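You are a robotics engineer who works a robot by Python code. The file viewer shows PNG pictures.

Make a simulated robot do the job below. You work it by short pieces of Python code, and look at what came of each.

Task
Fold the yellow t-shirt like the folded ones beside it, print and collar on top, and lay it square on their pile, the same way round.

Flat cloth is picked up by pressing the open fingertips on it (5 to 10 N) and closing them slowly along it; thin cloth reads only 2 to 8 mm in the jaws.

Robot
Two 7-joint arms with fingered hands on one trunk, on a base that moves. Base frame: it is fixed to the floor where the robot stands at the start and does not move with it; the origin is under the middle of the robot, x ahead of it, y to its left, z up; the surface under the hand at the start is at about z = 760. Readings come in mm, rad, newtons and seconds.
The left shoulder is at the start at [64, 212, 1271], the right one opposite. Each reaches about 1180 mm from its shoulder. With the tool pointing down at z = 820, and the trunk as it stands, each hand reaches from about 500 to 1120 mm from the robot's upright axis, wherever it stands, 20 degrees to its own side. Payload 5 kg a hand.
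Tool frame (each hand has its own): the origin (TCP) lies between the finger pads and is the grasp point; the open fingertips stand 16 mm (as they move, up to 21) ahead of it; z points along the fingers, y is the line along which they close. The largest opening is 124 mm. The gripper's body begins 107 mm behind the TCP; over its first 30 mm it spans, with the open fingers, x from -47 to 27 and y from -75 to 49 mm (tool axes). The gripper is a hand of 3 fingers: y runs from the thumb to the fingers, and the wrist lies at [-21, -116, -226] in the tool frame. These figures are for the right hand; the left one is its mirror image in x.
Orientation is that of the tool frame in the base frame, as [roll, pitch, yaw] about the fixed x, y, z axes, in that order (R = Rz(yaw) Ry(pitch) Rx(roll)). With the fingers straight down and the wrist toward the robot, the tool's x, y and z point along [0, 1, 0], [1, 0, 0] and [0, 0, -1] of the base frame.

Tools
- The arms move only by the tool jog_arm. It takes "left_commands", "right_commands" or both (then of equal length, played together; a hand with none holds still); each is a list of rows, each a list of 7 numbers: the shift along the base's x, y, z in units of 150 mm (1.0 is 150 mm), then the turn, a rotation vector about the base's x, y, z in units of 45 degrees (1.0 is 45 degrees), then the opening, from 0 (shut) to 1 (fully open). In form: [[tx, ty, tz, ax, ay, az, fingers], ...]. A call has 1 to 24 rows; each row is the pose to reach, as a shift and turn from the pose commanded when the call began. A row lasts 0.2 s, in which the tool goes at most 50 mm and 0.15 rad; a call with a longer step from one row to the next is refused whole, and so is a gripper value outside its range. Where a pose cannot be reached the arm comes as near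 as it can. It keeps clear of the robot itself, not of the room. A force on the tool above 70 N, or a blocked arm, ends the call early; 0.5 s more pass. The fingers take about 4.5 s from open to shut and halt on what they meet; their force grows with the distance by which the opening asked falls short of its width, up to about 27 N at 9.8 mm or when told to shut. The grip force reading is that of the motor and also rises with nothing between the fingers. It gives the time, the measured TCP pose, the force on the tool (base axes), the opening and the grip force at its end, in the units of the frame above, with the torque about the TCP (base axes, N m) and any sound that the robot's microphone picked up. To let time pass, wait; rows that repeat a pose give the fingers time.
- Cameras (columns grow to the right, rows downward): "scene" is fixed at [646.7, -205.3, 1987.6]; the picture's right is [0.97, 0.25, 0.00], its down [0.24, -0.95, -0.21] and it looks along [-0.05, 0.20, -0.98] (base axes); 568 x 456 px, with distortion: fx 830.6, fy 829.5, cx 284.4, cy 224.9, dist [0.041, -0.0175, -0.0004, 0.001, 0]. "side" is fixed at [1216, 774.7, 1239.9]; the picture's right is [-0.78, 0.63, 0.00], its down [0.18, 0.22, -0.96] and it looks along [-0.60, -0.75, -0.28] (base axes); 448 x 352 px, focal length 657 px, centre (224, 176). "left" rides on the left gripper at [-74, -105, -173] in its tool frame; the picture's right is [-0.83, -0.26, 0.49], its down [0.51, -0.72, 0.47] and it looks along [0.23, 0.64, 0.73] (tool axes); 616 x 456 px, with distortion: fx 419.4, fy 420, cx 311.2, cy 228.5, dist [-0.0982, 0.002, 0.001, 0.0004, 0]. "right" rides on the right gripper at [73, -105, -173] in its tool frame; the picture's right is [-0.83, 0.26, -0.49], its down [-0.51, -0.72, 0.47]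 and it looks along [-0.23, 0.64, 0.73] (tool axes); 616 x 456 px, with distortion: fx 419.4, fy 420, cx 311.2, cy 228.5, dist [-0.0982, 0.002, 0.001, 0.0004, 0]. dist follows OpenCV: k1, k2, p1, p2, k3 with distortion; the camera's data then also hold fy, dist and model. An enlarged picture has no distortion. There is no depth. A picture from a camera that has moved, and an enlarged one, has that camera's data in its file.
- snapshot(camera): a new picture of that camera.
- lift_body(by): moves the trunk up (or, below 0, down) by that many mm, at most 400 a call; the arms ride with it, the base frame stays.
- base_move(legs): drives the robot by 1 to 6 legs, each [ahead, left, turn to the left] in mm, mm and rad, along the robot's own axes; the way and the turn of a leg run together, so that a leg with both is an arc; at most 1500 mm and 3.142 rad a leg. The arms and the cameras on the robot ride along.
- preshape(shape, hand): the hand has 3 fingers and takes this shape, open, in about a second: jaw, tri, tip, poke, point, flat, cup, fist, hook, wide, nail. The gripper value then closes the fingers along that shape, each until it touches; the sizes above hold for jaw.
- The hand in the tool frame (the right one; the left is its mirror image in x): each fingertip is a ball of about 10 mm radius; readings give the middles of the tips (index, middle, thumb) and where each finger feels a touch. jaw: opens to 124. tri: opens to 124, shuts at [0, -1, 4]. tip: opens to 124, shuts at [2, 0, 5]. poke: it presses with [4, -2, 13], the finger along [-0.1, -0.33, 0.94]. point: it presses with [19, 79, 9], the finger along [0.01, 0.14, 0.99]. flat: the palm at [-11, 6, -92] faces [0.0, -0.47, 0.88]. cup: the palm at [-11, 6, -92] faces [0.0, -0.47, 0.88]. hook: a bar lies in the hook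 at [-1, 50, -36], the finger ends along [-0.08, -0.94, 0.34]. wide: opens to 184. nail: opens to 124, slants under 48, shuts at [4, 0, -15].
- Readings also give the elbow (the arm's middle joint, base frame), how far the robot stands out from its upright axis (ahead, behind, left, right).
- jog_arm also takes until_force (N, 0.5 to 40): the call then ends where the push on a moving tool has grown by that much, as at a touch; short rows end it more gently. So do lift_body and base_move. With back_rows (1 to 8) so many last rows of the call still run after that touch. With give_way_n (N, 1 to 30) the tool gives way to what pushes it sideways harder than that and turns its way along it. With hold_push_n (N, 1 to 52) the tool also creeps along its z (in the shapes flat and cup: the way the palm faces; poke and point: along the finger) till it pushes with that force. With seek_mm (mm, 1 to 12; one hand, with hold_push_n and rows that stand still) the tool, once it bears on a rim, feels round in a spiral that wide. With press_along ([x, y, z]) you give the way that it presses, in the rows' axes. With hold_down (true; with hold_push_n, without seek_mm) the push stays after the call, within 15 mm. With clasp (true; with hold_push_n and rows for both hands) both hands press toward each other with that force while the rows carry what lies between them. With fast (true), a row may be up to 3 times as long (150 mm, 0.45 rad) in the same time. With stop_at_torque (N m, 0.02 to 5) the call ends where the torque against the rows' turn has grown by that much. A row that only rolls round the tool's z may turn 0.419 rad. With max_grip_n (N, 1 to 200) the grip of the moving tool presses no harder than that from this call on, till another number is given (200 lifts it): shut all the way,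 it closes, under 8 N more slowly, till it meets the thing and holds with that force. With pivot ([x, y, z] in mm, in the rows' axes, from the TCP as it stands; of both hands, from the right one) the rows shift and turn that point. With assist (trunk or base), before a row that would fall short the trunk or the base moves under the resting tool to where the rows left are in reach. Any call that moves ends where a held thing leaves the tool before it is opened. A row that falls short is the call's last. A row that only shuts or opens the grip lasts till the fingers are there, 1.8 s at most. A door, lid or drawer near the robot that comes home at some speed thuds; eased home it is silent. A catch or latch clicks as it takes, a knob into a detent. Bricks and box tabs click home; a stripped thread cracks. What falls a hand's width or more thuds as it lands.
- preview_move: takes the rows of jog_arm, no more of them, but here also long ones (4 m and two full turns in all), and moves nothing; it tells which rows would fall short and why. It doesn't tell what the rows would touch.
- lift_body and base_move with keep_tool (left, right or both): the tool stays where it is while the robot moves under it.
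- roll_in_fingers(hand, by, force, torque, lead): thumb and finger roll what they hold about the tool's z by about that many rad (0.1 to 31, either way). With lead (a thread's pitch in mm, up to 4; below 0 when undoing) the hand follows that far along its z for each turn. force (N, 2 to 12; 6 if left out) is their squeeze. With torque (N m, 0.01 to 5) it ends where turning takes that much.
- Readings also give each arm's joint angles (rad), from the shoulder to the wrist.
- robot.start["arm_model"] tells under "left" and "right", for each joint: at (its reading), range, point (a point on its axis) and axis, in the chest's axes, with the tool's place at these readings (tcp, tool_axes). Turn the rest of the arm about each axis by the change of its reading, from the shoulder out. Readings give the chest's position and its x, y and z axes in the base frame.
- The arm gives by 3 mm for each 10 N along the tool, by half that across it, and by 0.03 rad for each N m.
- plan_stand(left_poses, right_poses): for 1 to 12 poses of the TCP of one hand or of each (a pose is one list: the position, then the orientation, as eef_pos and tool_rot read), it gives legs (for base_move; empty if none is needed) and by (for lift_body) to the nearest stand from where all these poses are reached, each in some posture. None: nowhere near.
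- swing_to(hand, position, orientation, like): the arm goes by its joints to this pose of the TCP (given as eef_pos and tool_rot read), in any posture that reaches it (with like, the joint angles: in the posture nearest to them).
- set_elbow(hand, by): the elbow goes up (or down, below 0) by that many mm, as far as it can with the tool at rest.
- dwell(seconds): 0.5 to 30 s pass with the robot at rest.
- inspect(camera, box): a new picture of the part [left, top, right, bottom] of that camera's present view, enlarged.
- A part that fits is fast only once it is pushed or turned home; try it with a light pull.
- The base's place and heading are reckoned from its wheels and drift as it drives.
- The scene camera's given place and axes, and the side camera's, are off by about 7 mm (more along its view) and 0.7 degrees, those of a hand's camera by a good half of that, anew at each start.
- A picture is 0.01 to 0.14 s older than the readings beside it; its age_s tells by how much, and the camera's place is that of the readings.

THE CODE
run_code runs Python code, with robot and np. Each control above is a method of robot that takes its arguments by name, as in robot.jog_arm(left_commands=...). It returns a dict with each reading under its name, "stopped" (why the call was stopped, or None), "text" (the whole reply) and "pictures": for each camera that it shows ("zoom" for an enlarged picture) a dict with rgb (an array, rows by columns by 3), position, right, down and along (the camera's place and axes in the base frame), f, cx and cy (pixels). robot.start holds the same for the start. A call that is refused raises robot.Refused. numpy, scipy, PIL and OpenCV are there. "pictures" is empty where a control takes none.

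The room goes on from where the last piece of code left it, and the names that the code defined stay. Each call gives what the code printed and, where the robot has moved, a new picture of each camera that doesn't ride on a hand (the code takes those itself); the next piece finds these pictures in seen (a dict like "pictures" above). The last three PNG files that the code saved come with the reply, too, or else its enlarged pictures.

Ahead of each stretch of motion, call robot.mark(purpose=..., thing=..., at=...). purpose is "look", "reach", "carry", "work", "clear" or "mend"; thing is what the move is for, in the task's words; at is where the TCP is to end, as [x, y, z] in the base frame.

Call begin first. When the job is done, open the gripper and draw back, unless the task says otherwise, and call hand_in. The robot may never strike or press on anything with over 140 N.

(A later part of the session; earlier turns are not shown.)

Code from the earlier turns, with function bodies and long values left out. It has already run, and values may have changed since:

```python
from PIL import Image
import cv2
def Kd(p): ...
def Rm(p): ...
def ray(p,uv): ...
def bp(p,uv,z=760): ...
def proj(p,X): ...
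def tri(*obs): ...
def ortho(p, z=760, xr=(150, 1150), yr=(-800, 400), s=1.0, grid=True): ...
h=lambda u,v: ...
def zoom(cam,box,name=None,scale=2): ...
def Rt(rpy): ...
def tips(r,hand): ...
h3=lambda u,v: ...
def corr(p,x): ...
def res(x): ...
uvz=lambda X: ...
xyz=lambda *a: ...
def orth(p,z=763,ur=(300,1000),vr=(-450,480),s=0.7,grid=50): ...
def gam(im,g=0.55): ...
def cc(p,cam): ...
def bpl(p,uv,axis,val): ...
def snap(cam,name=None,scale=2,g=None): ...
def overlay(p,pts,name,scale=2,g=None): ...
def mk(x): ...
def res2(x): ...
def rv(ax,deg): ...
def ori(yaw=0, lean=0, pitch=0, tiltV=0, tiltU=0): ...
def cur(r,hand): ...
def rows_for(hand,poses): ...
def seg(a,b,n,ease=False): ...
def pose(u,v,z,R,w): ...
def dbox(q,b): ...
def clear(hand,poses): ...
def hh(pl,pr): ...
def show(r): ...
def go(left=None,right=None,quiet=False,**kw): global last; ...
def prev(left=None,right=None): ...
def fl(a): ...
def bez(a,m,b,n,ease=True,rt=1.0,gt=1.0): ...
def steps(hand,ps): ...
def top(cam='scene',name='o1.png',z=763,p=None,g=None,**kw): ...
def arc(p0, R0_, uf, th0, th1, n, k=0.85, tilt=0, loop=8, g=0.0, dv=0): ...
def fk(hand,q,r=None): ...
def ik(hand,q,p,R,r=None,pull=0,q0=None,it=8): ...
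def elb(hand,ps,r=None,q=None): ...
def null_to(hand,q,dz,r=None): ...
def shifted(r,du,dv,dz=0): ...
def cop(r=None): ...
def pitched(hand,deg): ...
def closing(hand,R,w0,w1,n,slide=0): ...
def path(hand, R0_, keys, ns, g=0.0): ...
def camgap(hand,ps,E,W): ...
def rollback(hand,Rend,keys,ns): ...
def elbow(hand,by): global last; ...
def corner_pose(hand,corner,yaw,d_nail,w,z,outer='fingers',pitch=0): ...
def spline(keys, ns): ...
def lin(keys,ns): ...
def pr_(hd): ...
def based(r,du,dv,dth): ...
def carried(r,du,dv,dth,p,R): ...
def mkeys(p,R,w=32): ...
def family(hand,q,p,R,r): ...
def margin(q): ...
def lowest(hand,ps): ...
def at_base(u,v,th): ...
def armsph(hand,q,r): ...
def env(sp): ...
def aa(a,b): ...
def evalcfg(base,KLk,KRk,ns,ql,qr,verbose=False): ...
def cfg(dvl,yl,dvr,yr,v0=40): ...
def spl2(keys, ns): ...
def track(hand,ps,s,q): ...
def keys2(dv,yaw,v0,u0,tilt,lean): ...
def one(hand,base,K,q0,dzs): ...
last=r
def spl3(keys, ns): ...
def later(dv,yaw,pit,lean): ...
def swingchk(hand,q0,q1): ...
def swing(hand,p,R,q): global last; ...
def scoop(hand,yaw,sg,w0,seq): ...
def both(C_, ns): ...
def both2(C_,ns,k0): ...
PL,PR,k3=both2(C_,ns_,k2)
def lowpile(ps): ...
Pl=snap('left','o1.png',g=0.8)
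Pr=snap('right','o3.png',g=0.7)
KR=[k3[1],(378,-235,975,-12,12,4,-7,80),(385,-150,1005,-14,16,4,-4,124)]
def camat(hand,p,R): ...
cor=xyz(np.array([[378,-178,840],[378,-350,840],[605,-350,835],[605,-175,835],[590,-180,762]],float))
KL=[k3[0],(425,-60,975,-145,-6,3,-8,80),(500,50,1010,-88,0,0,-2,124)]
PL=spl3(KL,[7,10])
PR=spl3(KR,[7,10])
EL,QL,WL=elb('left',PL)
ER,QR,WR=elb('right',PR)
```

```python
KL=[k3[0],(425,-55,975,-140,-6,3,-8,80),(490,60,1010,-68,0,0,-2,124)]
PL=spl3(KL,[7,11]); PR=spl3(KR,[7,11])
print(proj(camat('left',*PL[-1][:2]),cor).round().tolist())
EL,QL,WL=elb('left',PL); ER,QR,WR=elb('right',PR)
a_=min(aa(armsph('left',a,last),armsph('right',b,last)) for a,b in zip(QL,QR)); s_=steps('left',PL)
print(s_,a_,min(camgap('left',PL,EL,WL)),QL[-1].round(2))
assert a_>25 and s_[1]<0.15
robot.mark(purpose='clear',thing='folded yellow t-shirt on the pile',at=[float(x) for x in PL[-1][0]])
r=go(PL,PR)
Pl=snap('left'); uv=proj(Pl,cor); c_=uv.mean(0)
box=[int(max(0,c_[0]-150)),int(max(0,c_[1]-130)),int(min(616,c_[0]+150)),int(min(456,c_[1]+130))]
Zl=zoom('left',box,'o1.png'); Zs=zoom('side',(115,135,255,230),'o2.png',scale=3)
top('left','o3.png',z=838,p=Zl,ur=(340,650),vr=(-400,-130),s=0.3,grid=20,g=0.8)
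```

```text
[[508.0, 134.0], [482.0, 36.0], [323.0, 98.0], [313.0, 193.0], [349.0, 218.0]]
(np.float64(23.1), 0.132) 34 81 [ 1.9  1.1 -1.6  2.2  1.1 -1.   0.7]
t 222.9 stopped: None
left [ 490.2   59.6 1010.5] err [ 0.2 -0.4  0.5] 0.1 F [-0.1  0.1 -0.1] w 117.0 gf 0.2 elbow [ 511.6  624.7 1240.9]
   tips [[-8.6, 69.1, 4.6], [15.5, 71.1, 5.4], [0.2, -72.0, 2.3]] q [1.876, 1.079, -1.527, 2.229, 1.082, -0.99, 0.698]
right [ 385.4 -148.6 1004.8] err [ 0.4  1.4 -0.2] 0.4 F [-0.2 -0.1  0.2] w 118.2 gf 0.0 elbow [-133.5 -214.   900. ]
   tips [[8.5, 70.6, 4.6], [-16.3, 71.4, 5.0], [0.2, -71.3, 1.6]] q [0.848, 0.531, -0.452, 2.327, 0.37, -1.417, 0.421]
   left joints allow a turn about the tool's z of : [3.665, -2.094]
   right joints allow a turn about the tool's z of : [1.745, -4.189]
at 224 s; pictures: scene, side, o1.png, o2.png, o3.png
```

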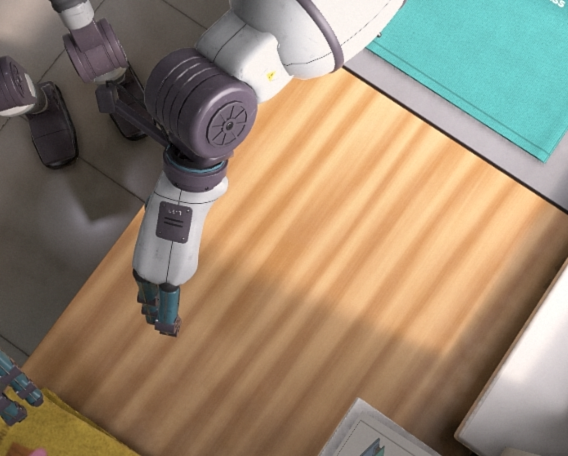

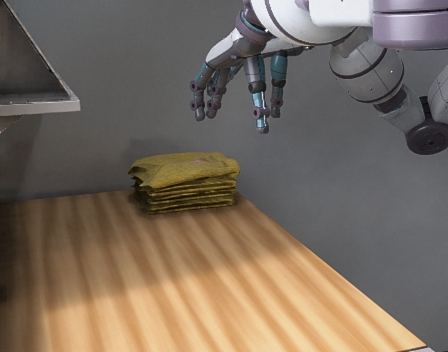

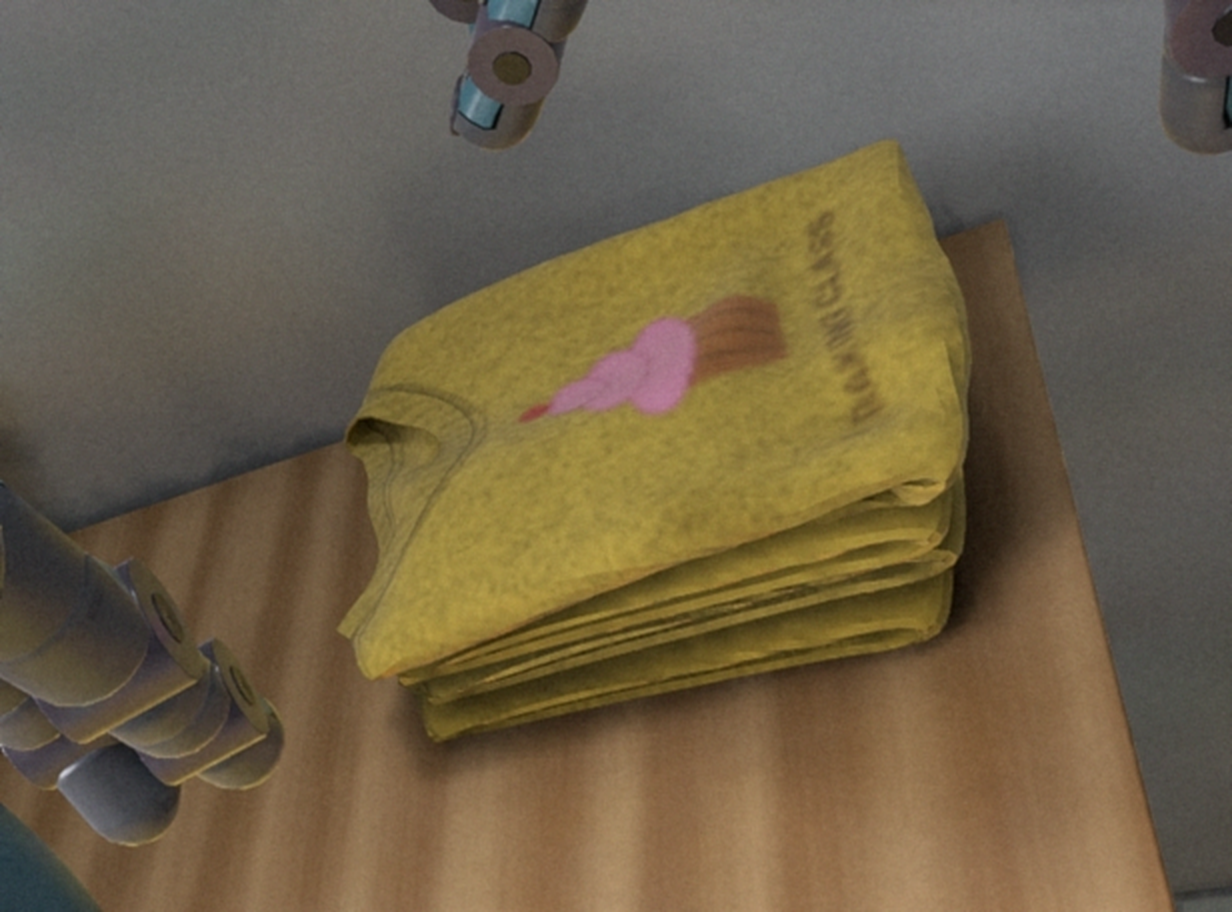

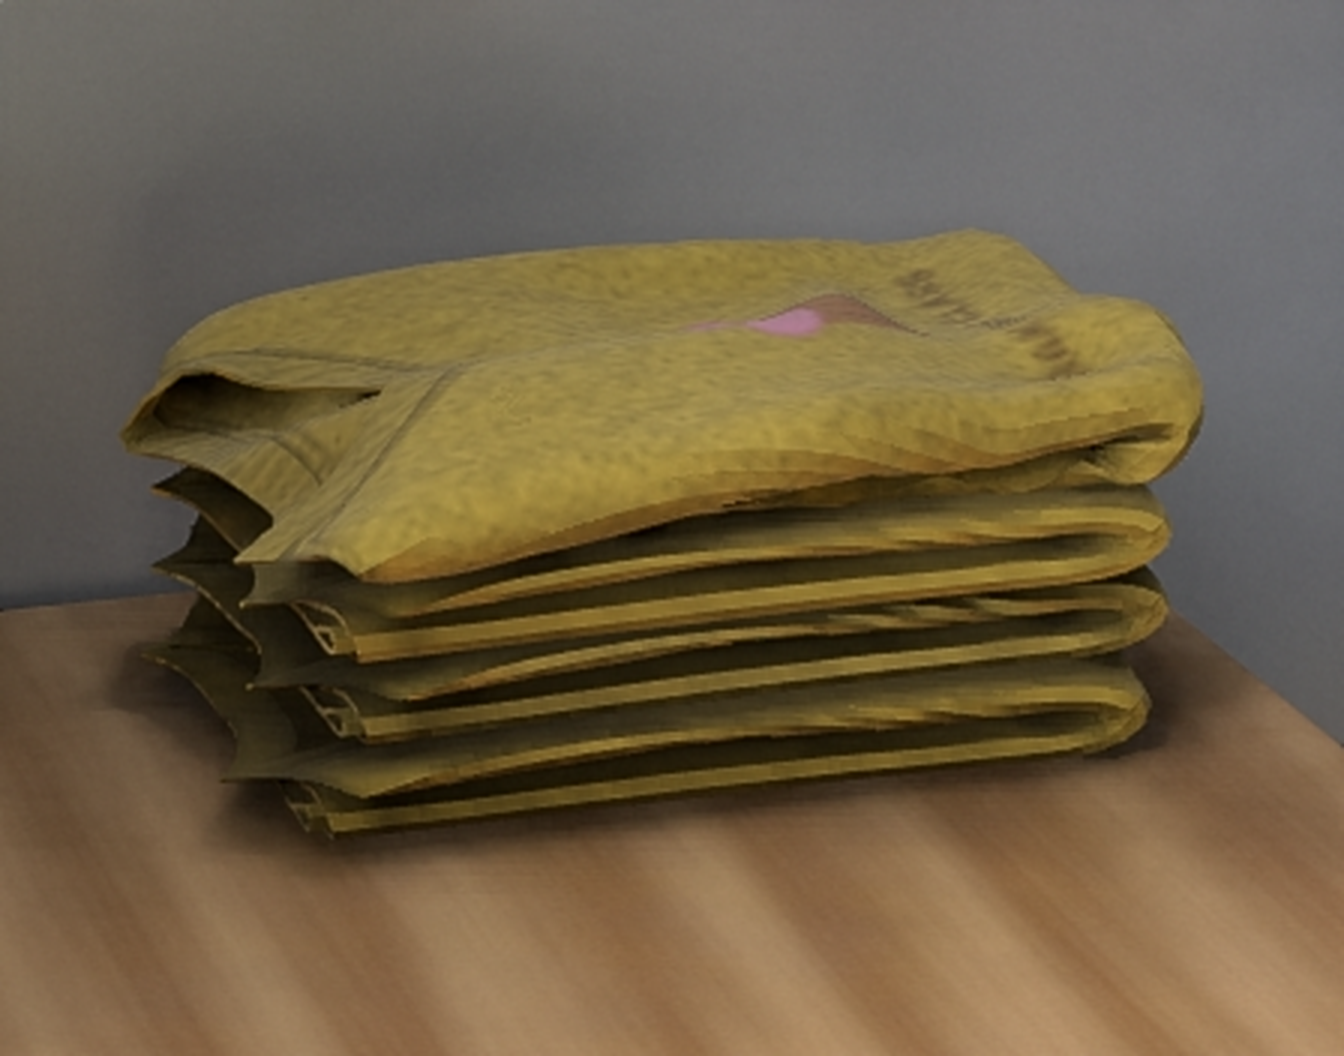

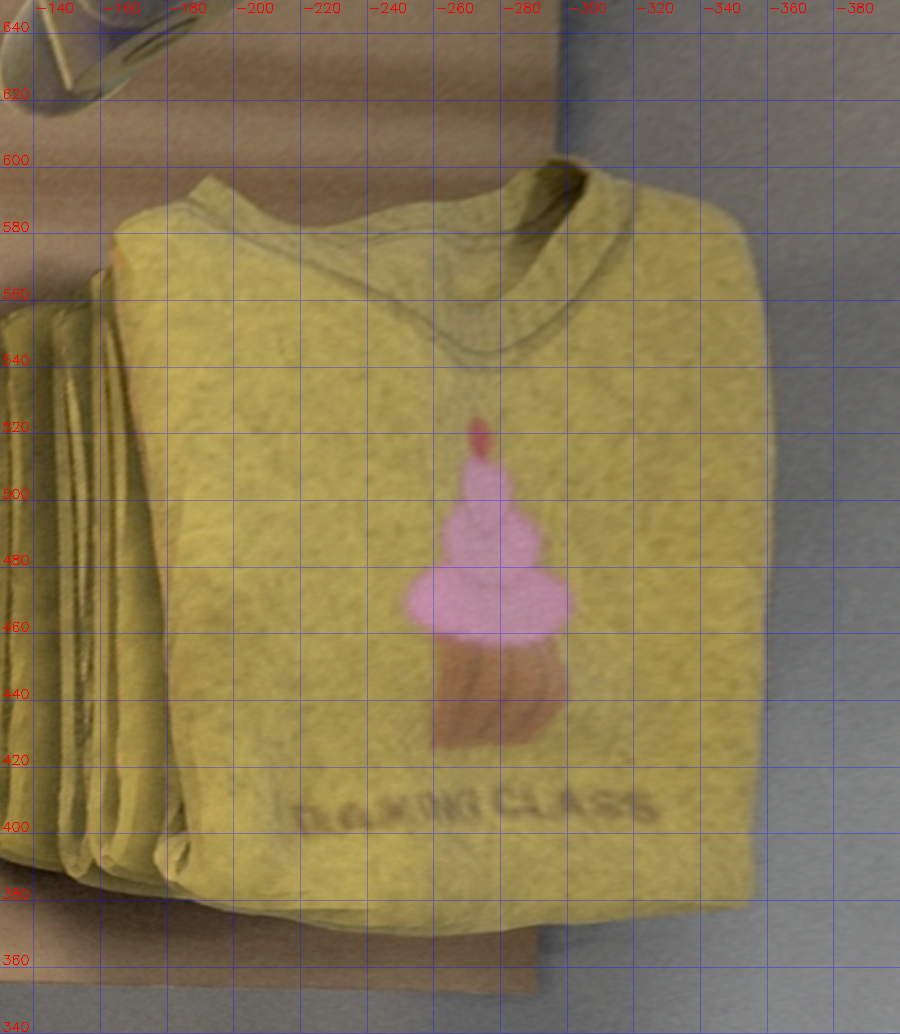

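```python
cl=cc(Zl,'left'); cs=cc(Zs,'side')
for nm,a,b in (('cherry',(535,412),(697,329)),('collar tip L',(338,630),(235,562)),('collar tip R',(346,440),(122,438)),('shoulder L',(372,678),(362,579)),('fold corner R',(893,141),(975,229)),('fold corner L',(945,490),(1175,440)),('text R end',(822,218),(915,275)),('text L end',(862,415),(1065,366)),('pile top hem corner',(403,684),(358,655)),('pile top fold L',(940,535),(1168,535)),('pile bottom hem corner',(435,740),(330,828))):
    X,e=tri((cl,h(*a)),(cs,h3(*b))); print(nm,uvz(X).round(),e)
a0=robot.start['pictures']['scene']['rgb']; a1=snap('scene')['rgb']
Image.fromarray(np.hstack([a0,a1])).save('o1.png')
Z2_=zoom('side',(115,135,255,230)); print('change',np.abs(cv2.GaussianBlur(Z2_['rgb'].astype(float),(5,5),1.5)-cv2.GaussianBlur(Zs['rgb'].astype(float),(5,5),1.5)).mean())
snap('right','o2.png',g=0.7)
```

```text
cherry [ 496. -223.  870.] [10.9, 10.9]
collar tip L [ 604. -204.  824.] [1.6, 1.6]
collar tip R [ 608. -308.  826.] [2.5, 2.5]
shoulder L [ 584. -171.  828.] [2.5, 2.5]
fold corner R [ 379. -338.  848.] [0.2, 0.2]
fold corner L [ 386. -181.  835.] [0.6, 0.6]
text R end [ 405. -312.  846.] [1.7, 1.7]
text L end [ 403. -209.  848.] [1.3, 1.3]
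pile top hem corner [ 582. -183.  806.] [2.4, 2.4]
pile top fold L [ 389. -182.  813.] [2.3, 2.3]
pile bottom hem corner [ 589. -186.  765.] [1.8, 1.8]
change 0.39946386371076253
at 226 s; pictures: o1.png, o2.png
```

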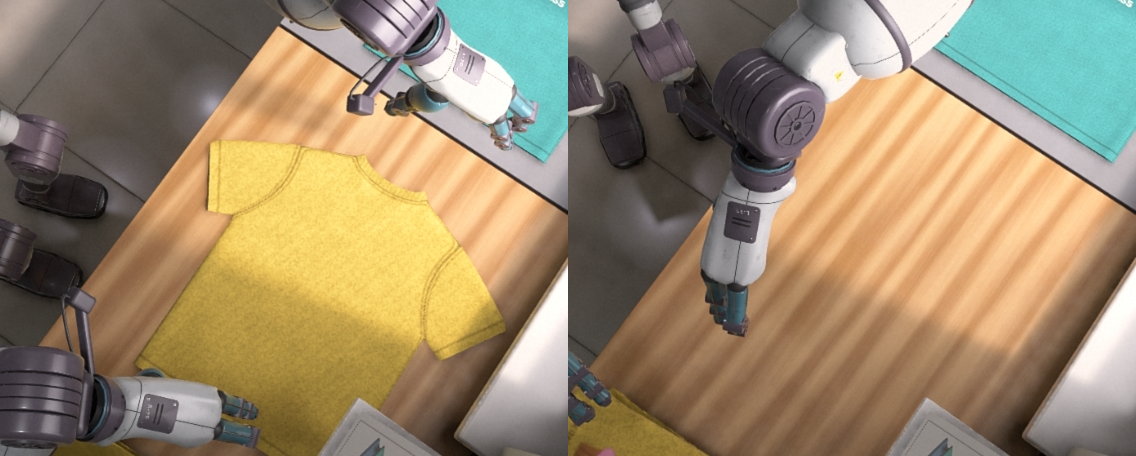

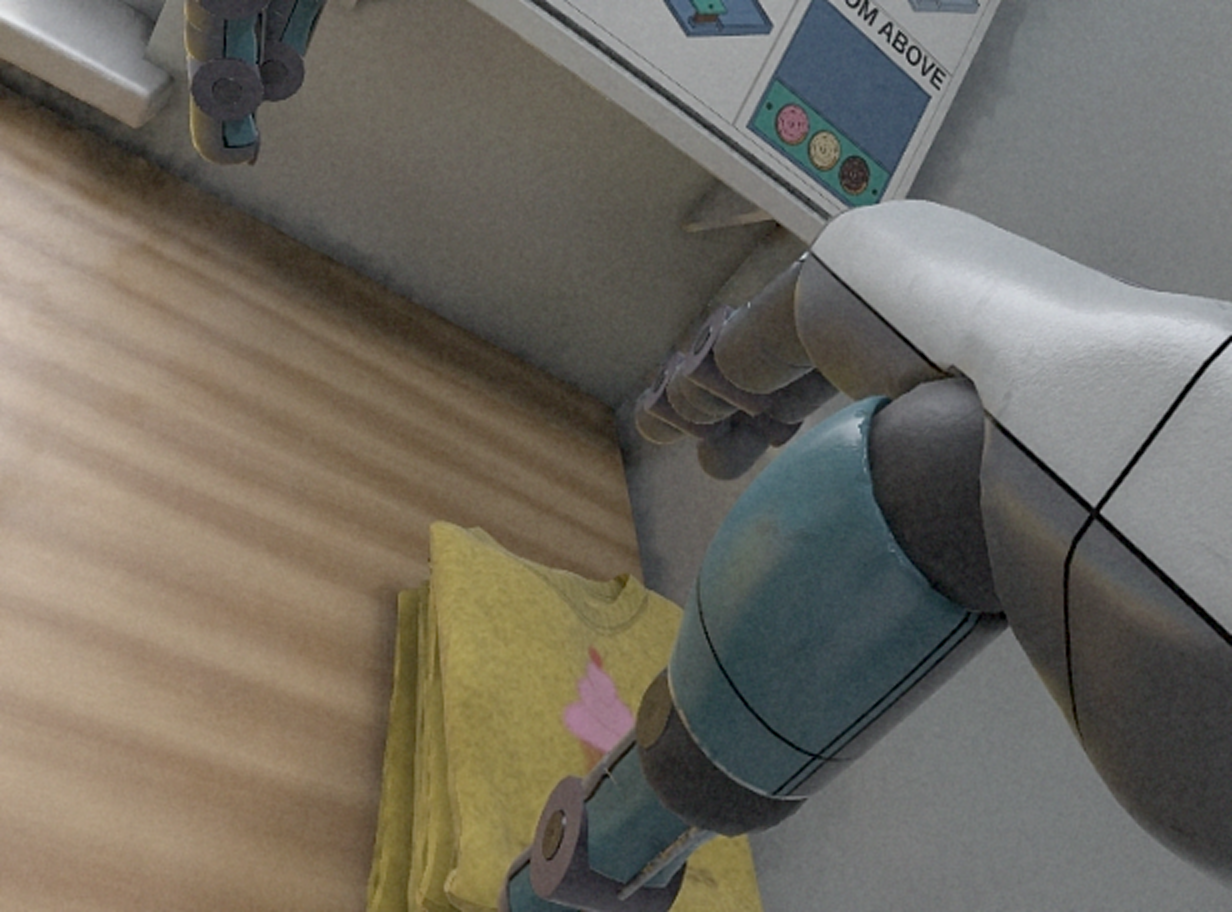

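Request:
hand_in()

```text
Handed in.
```

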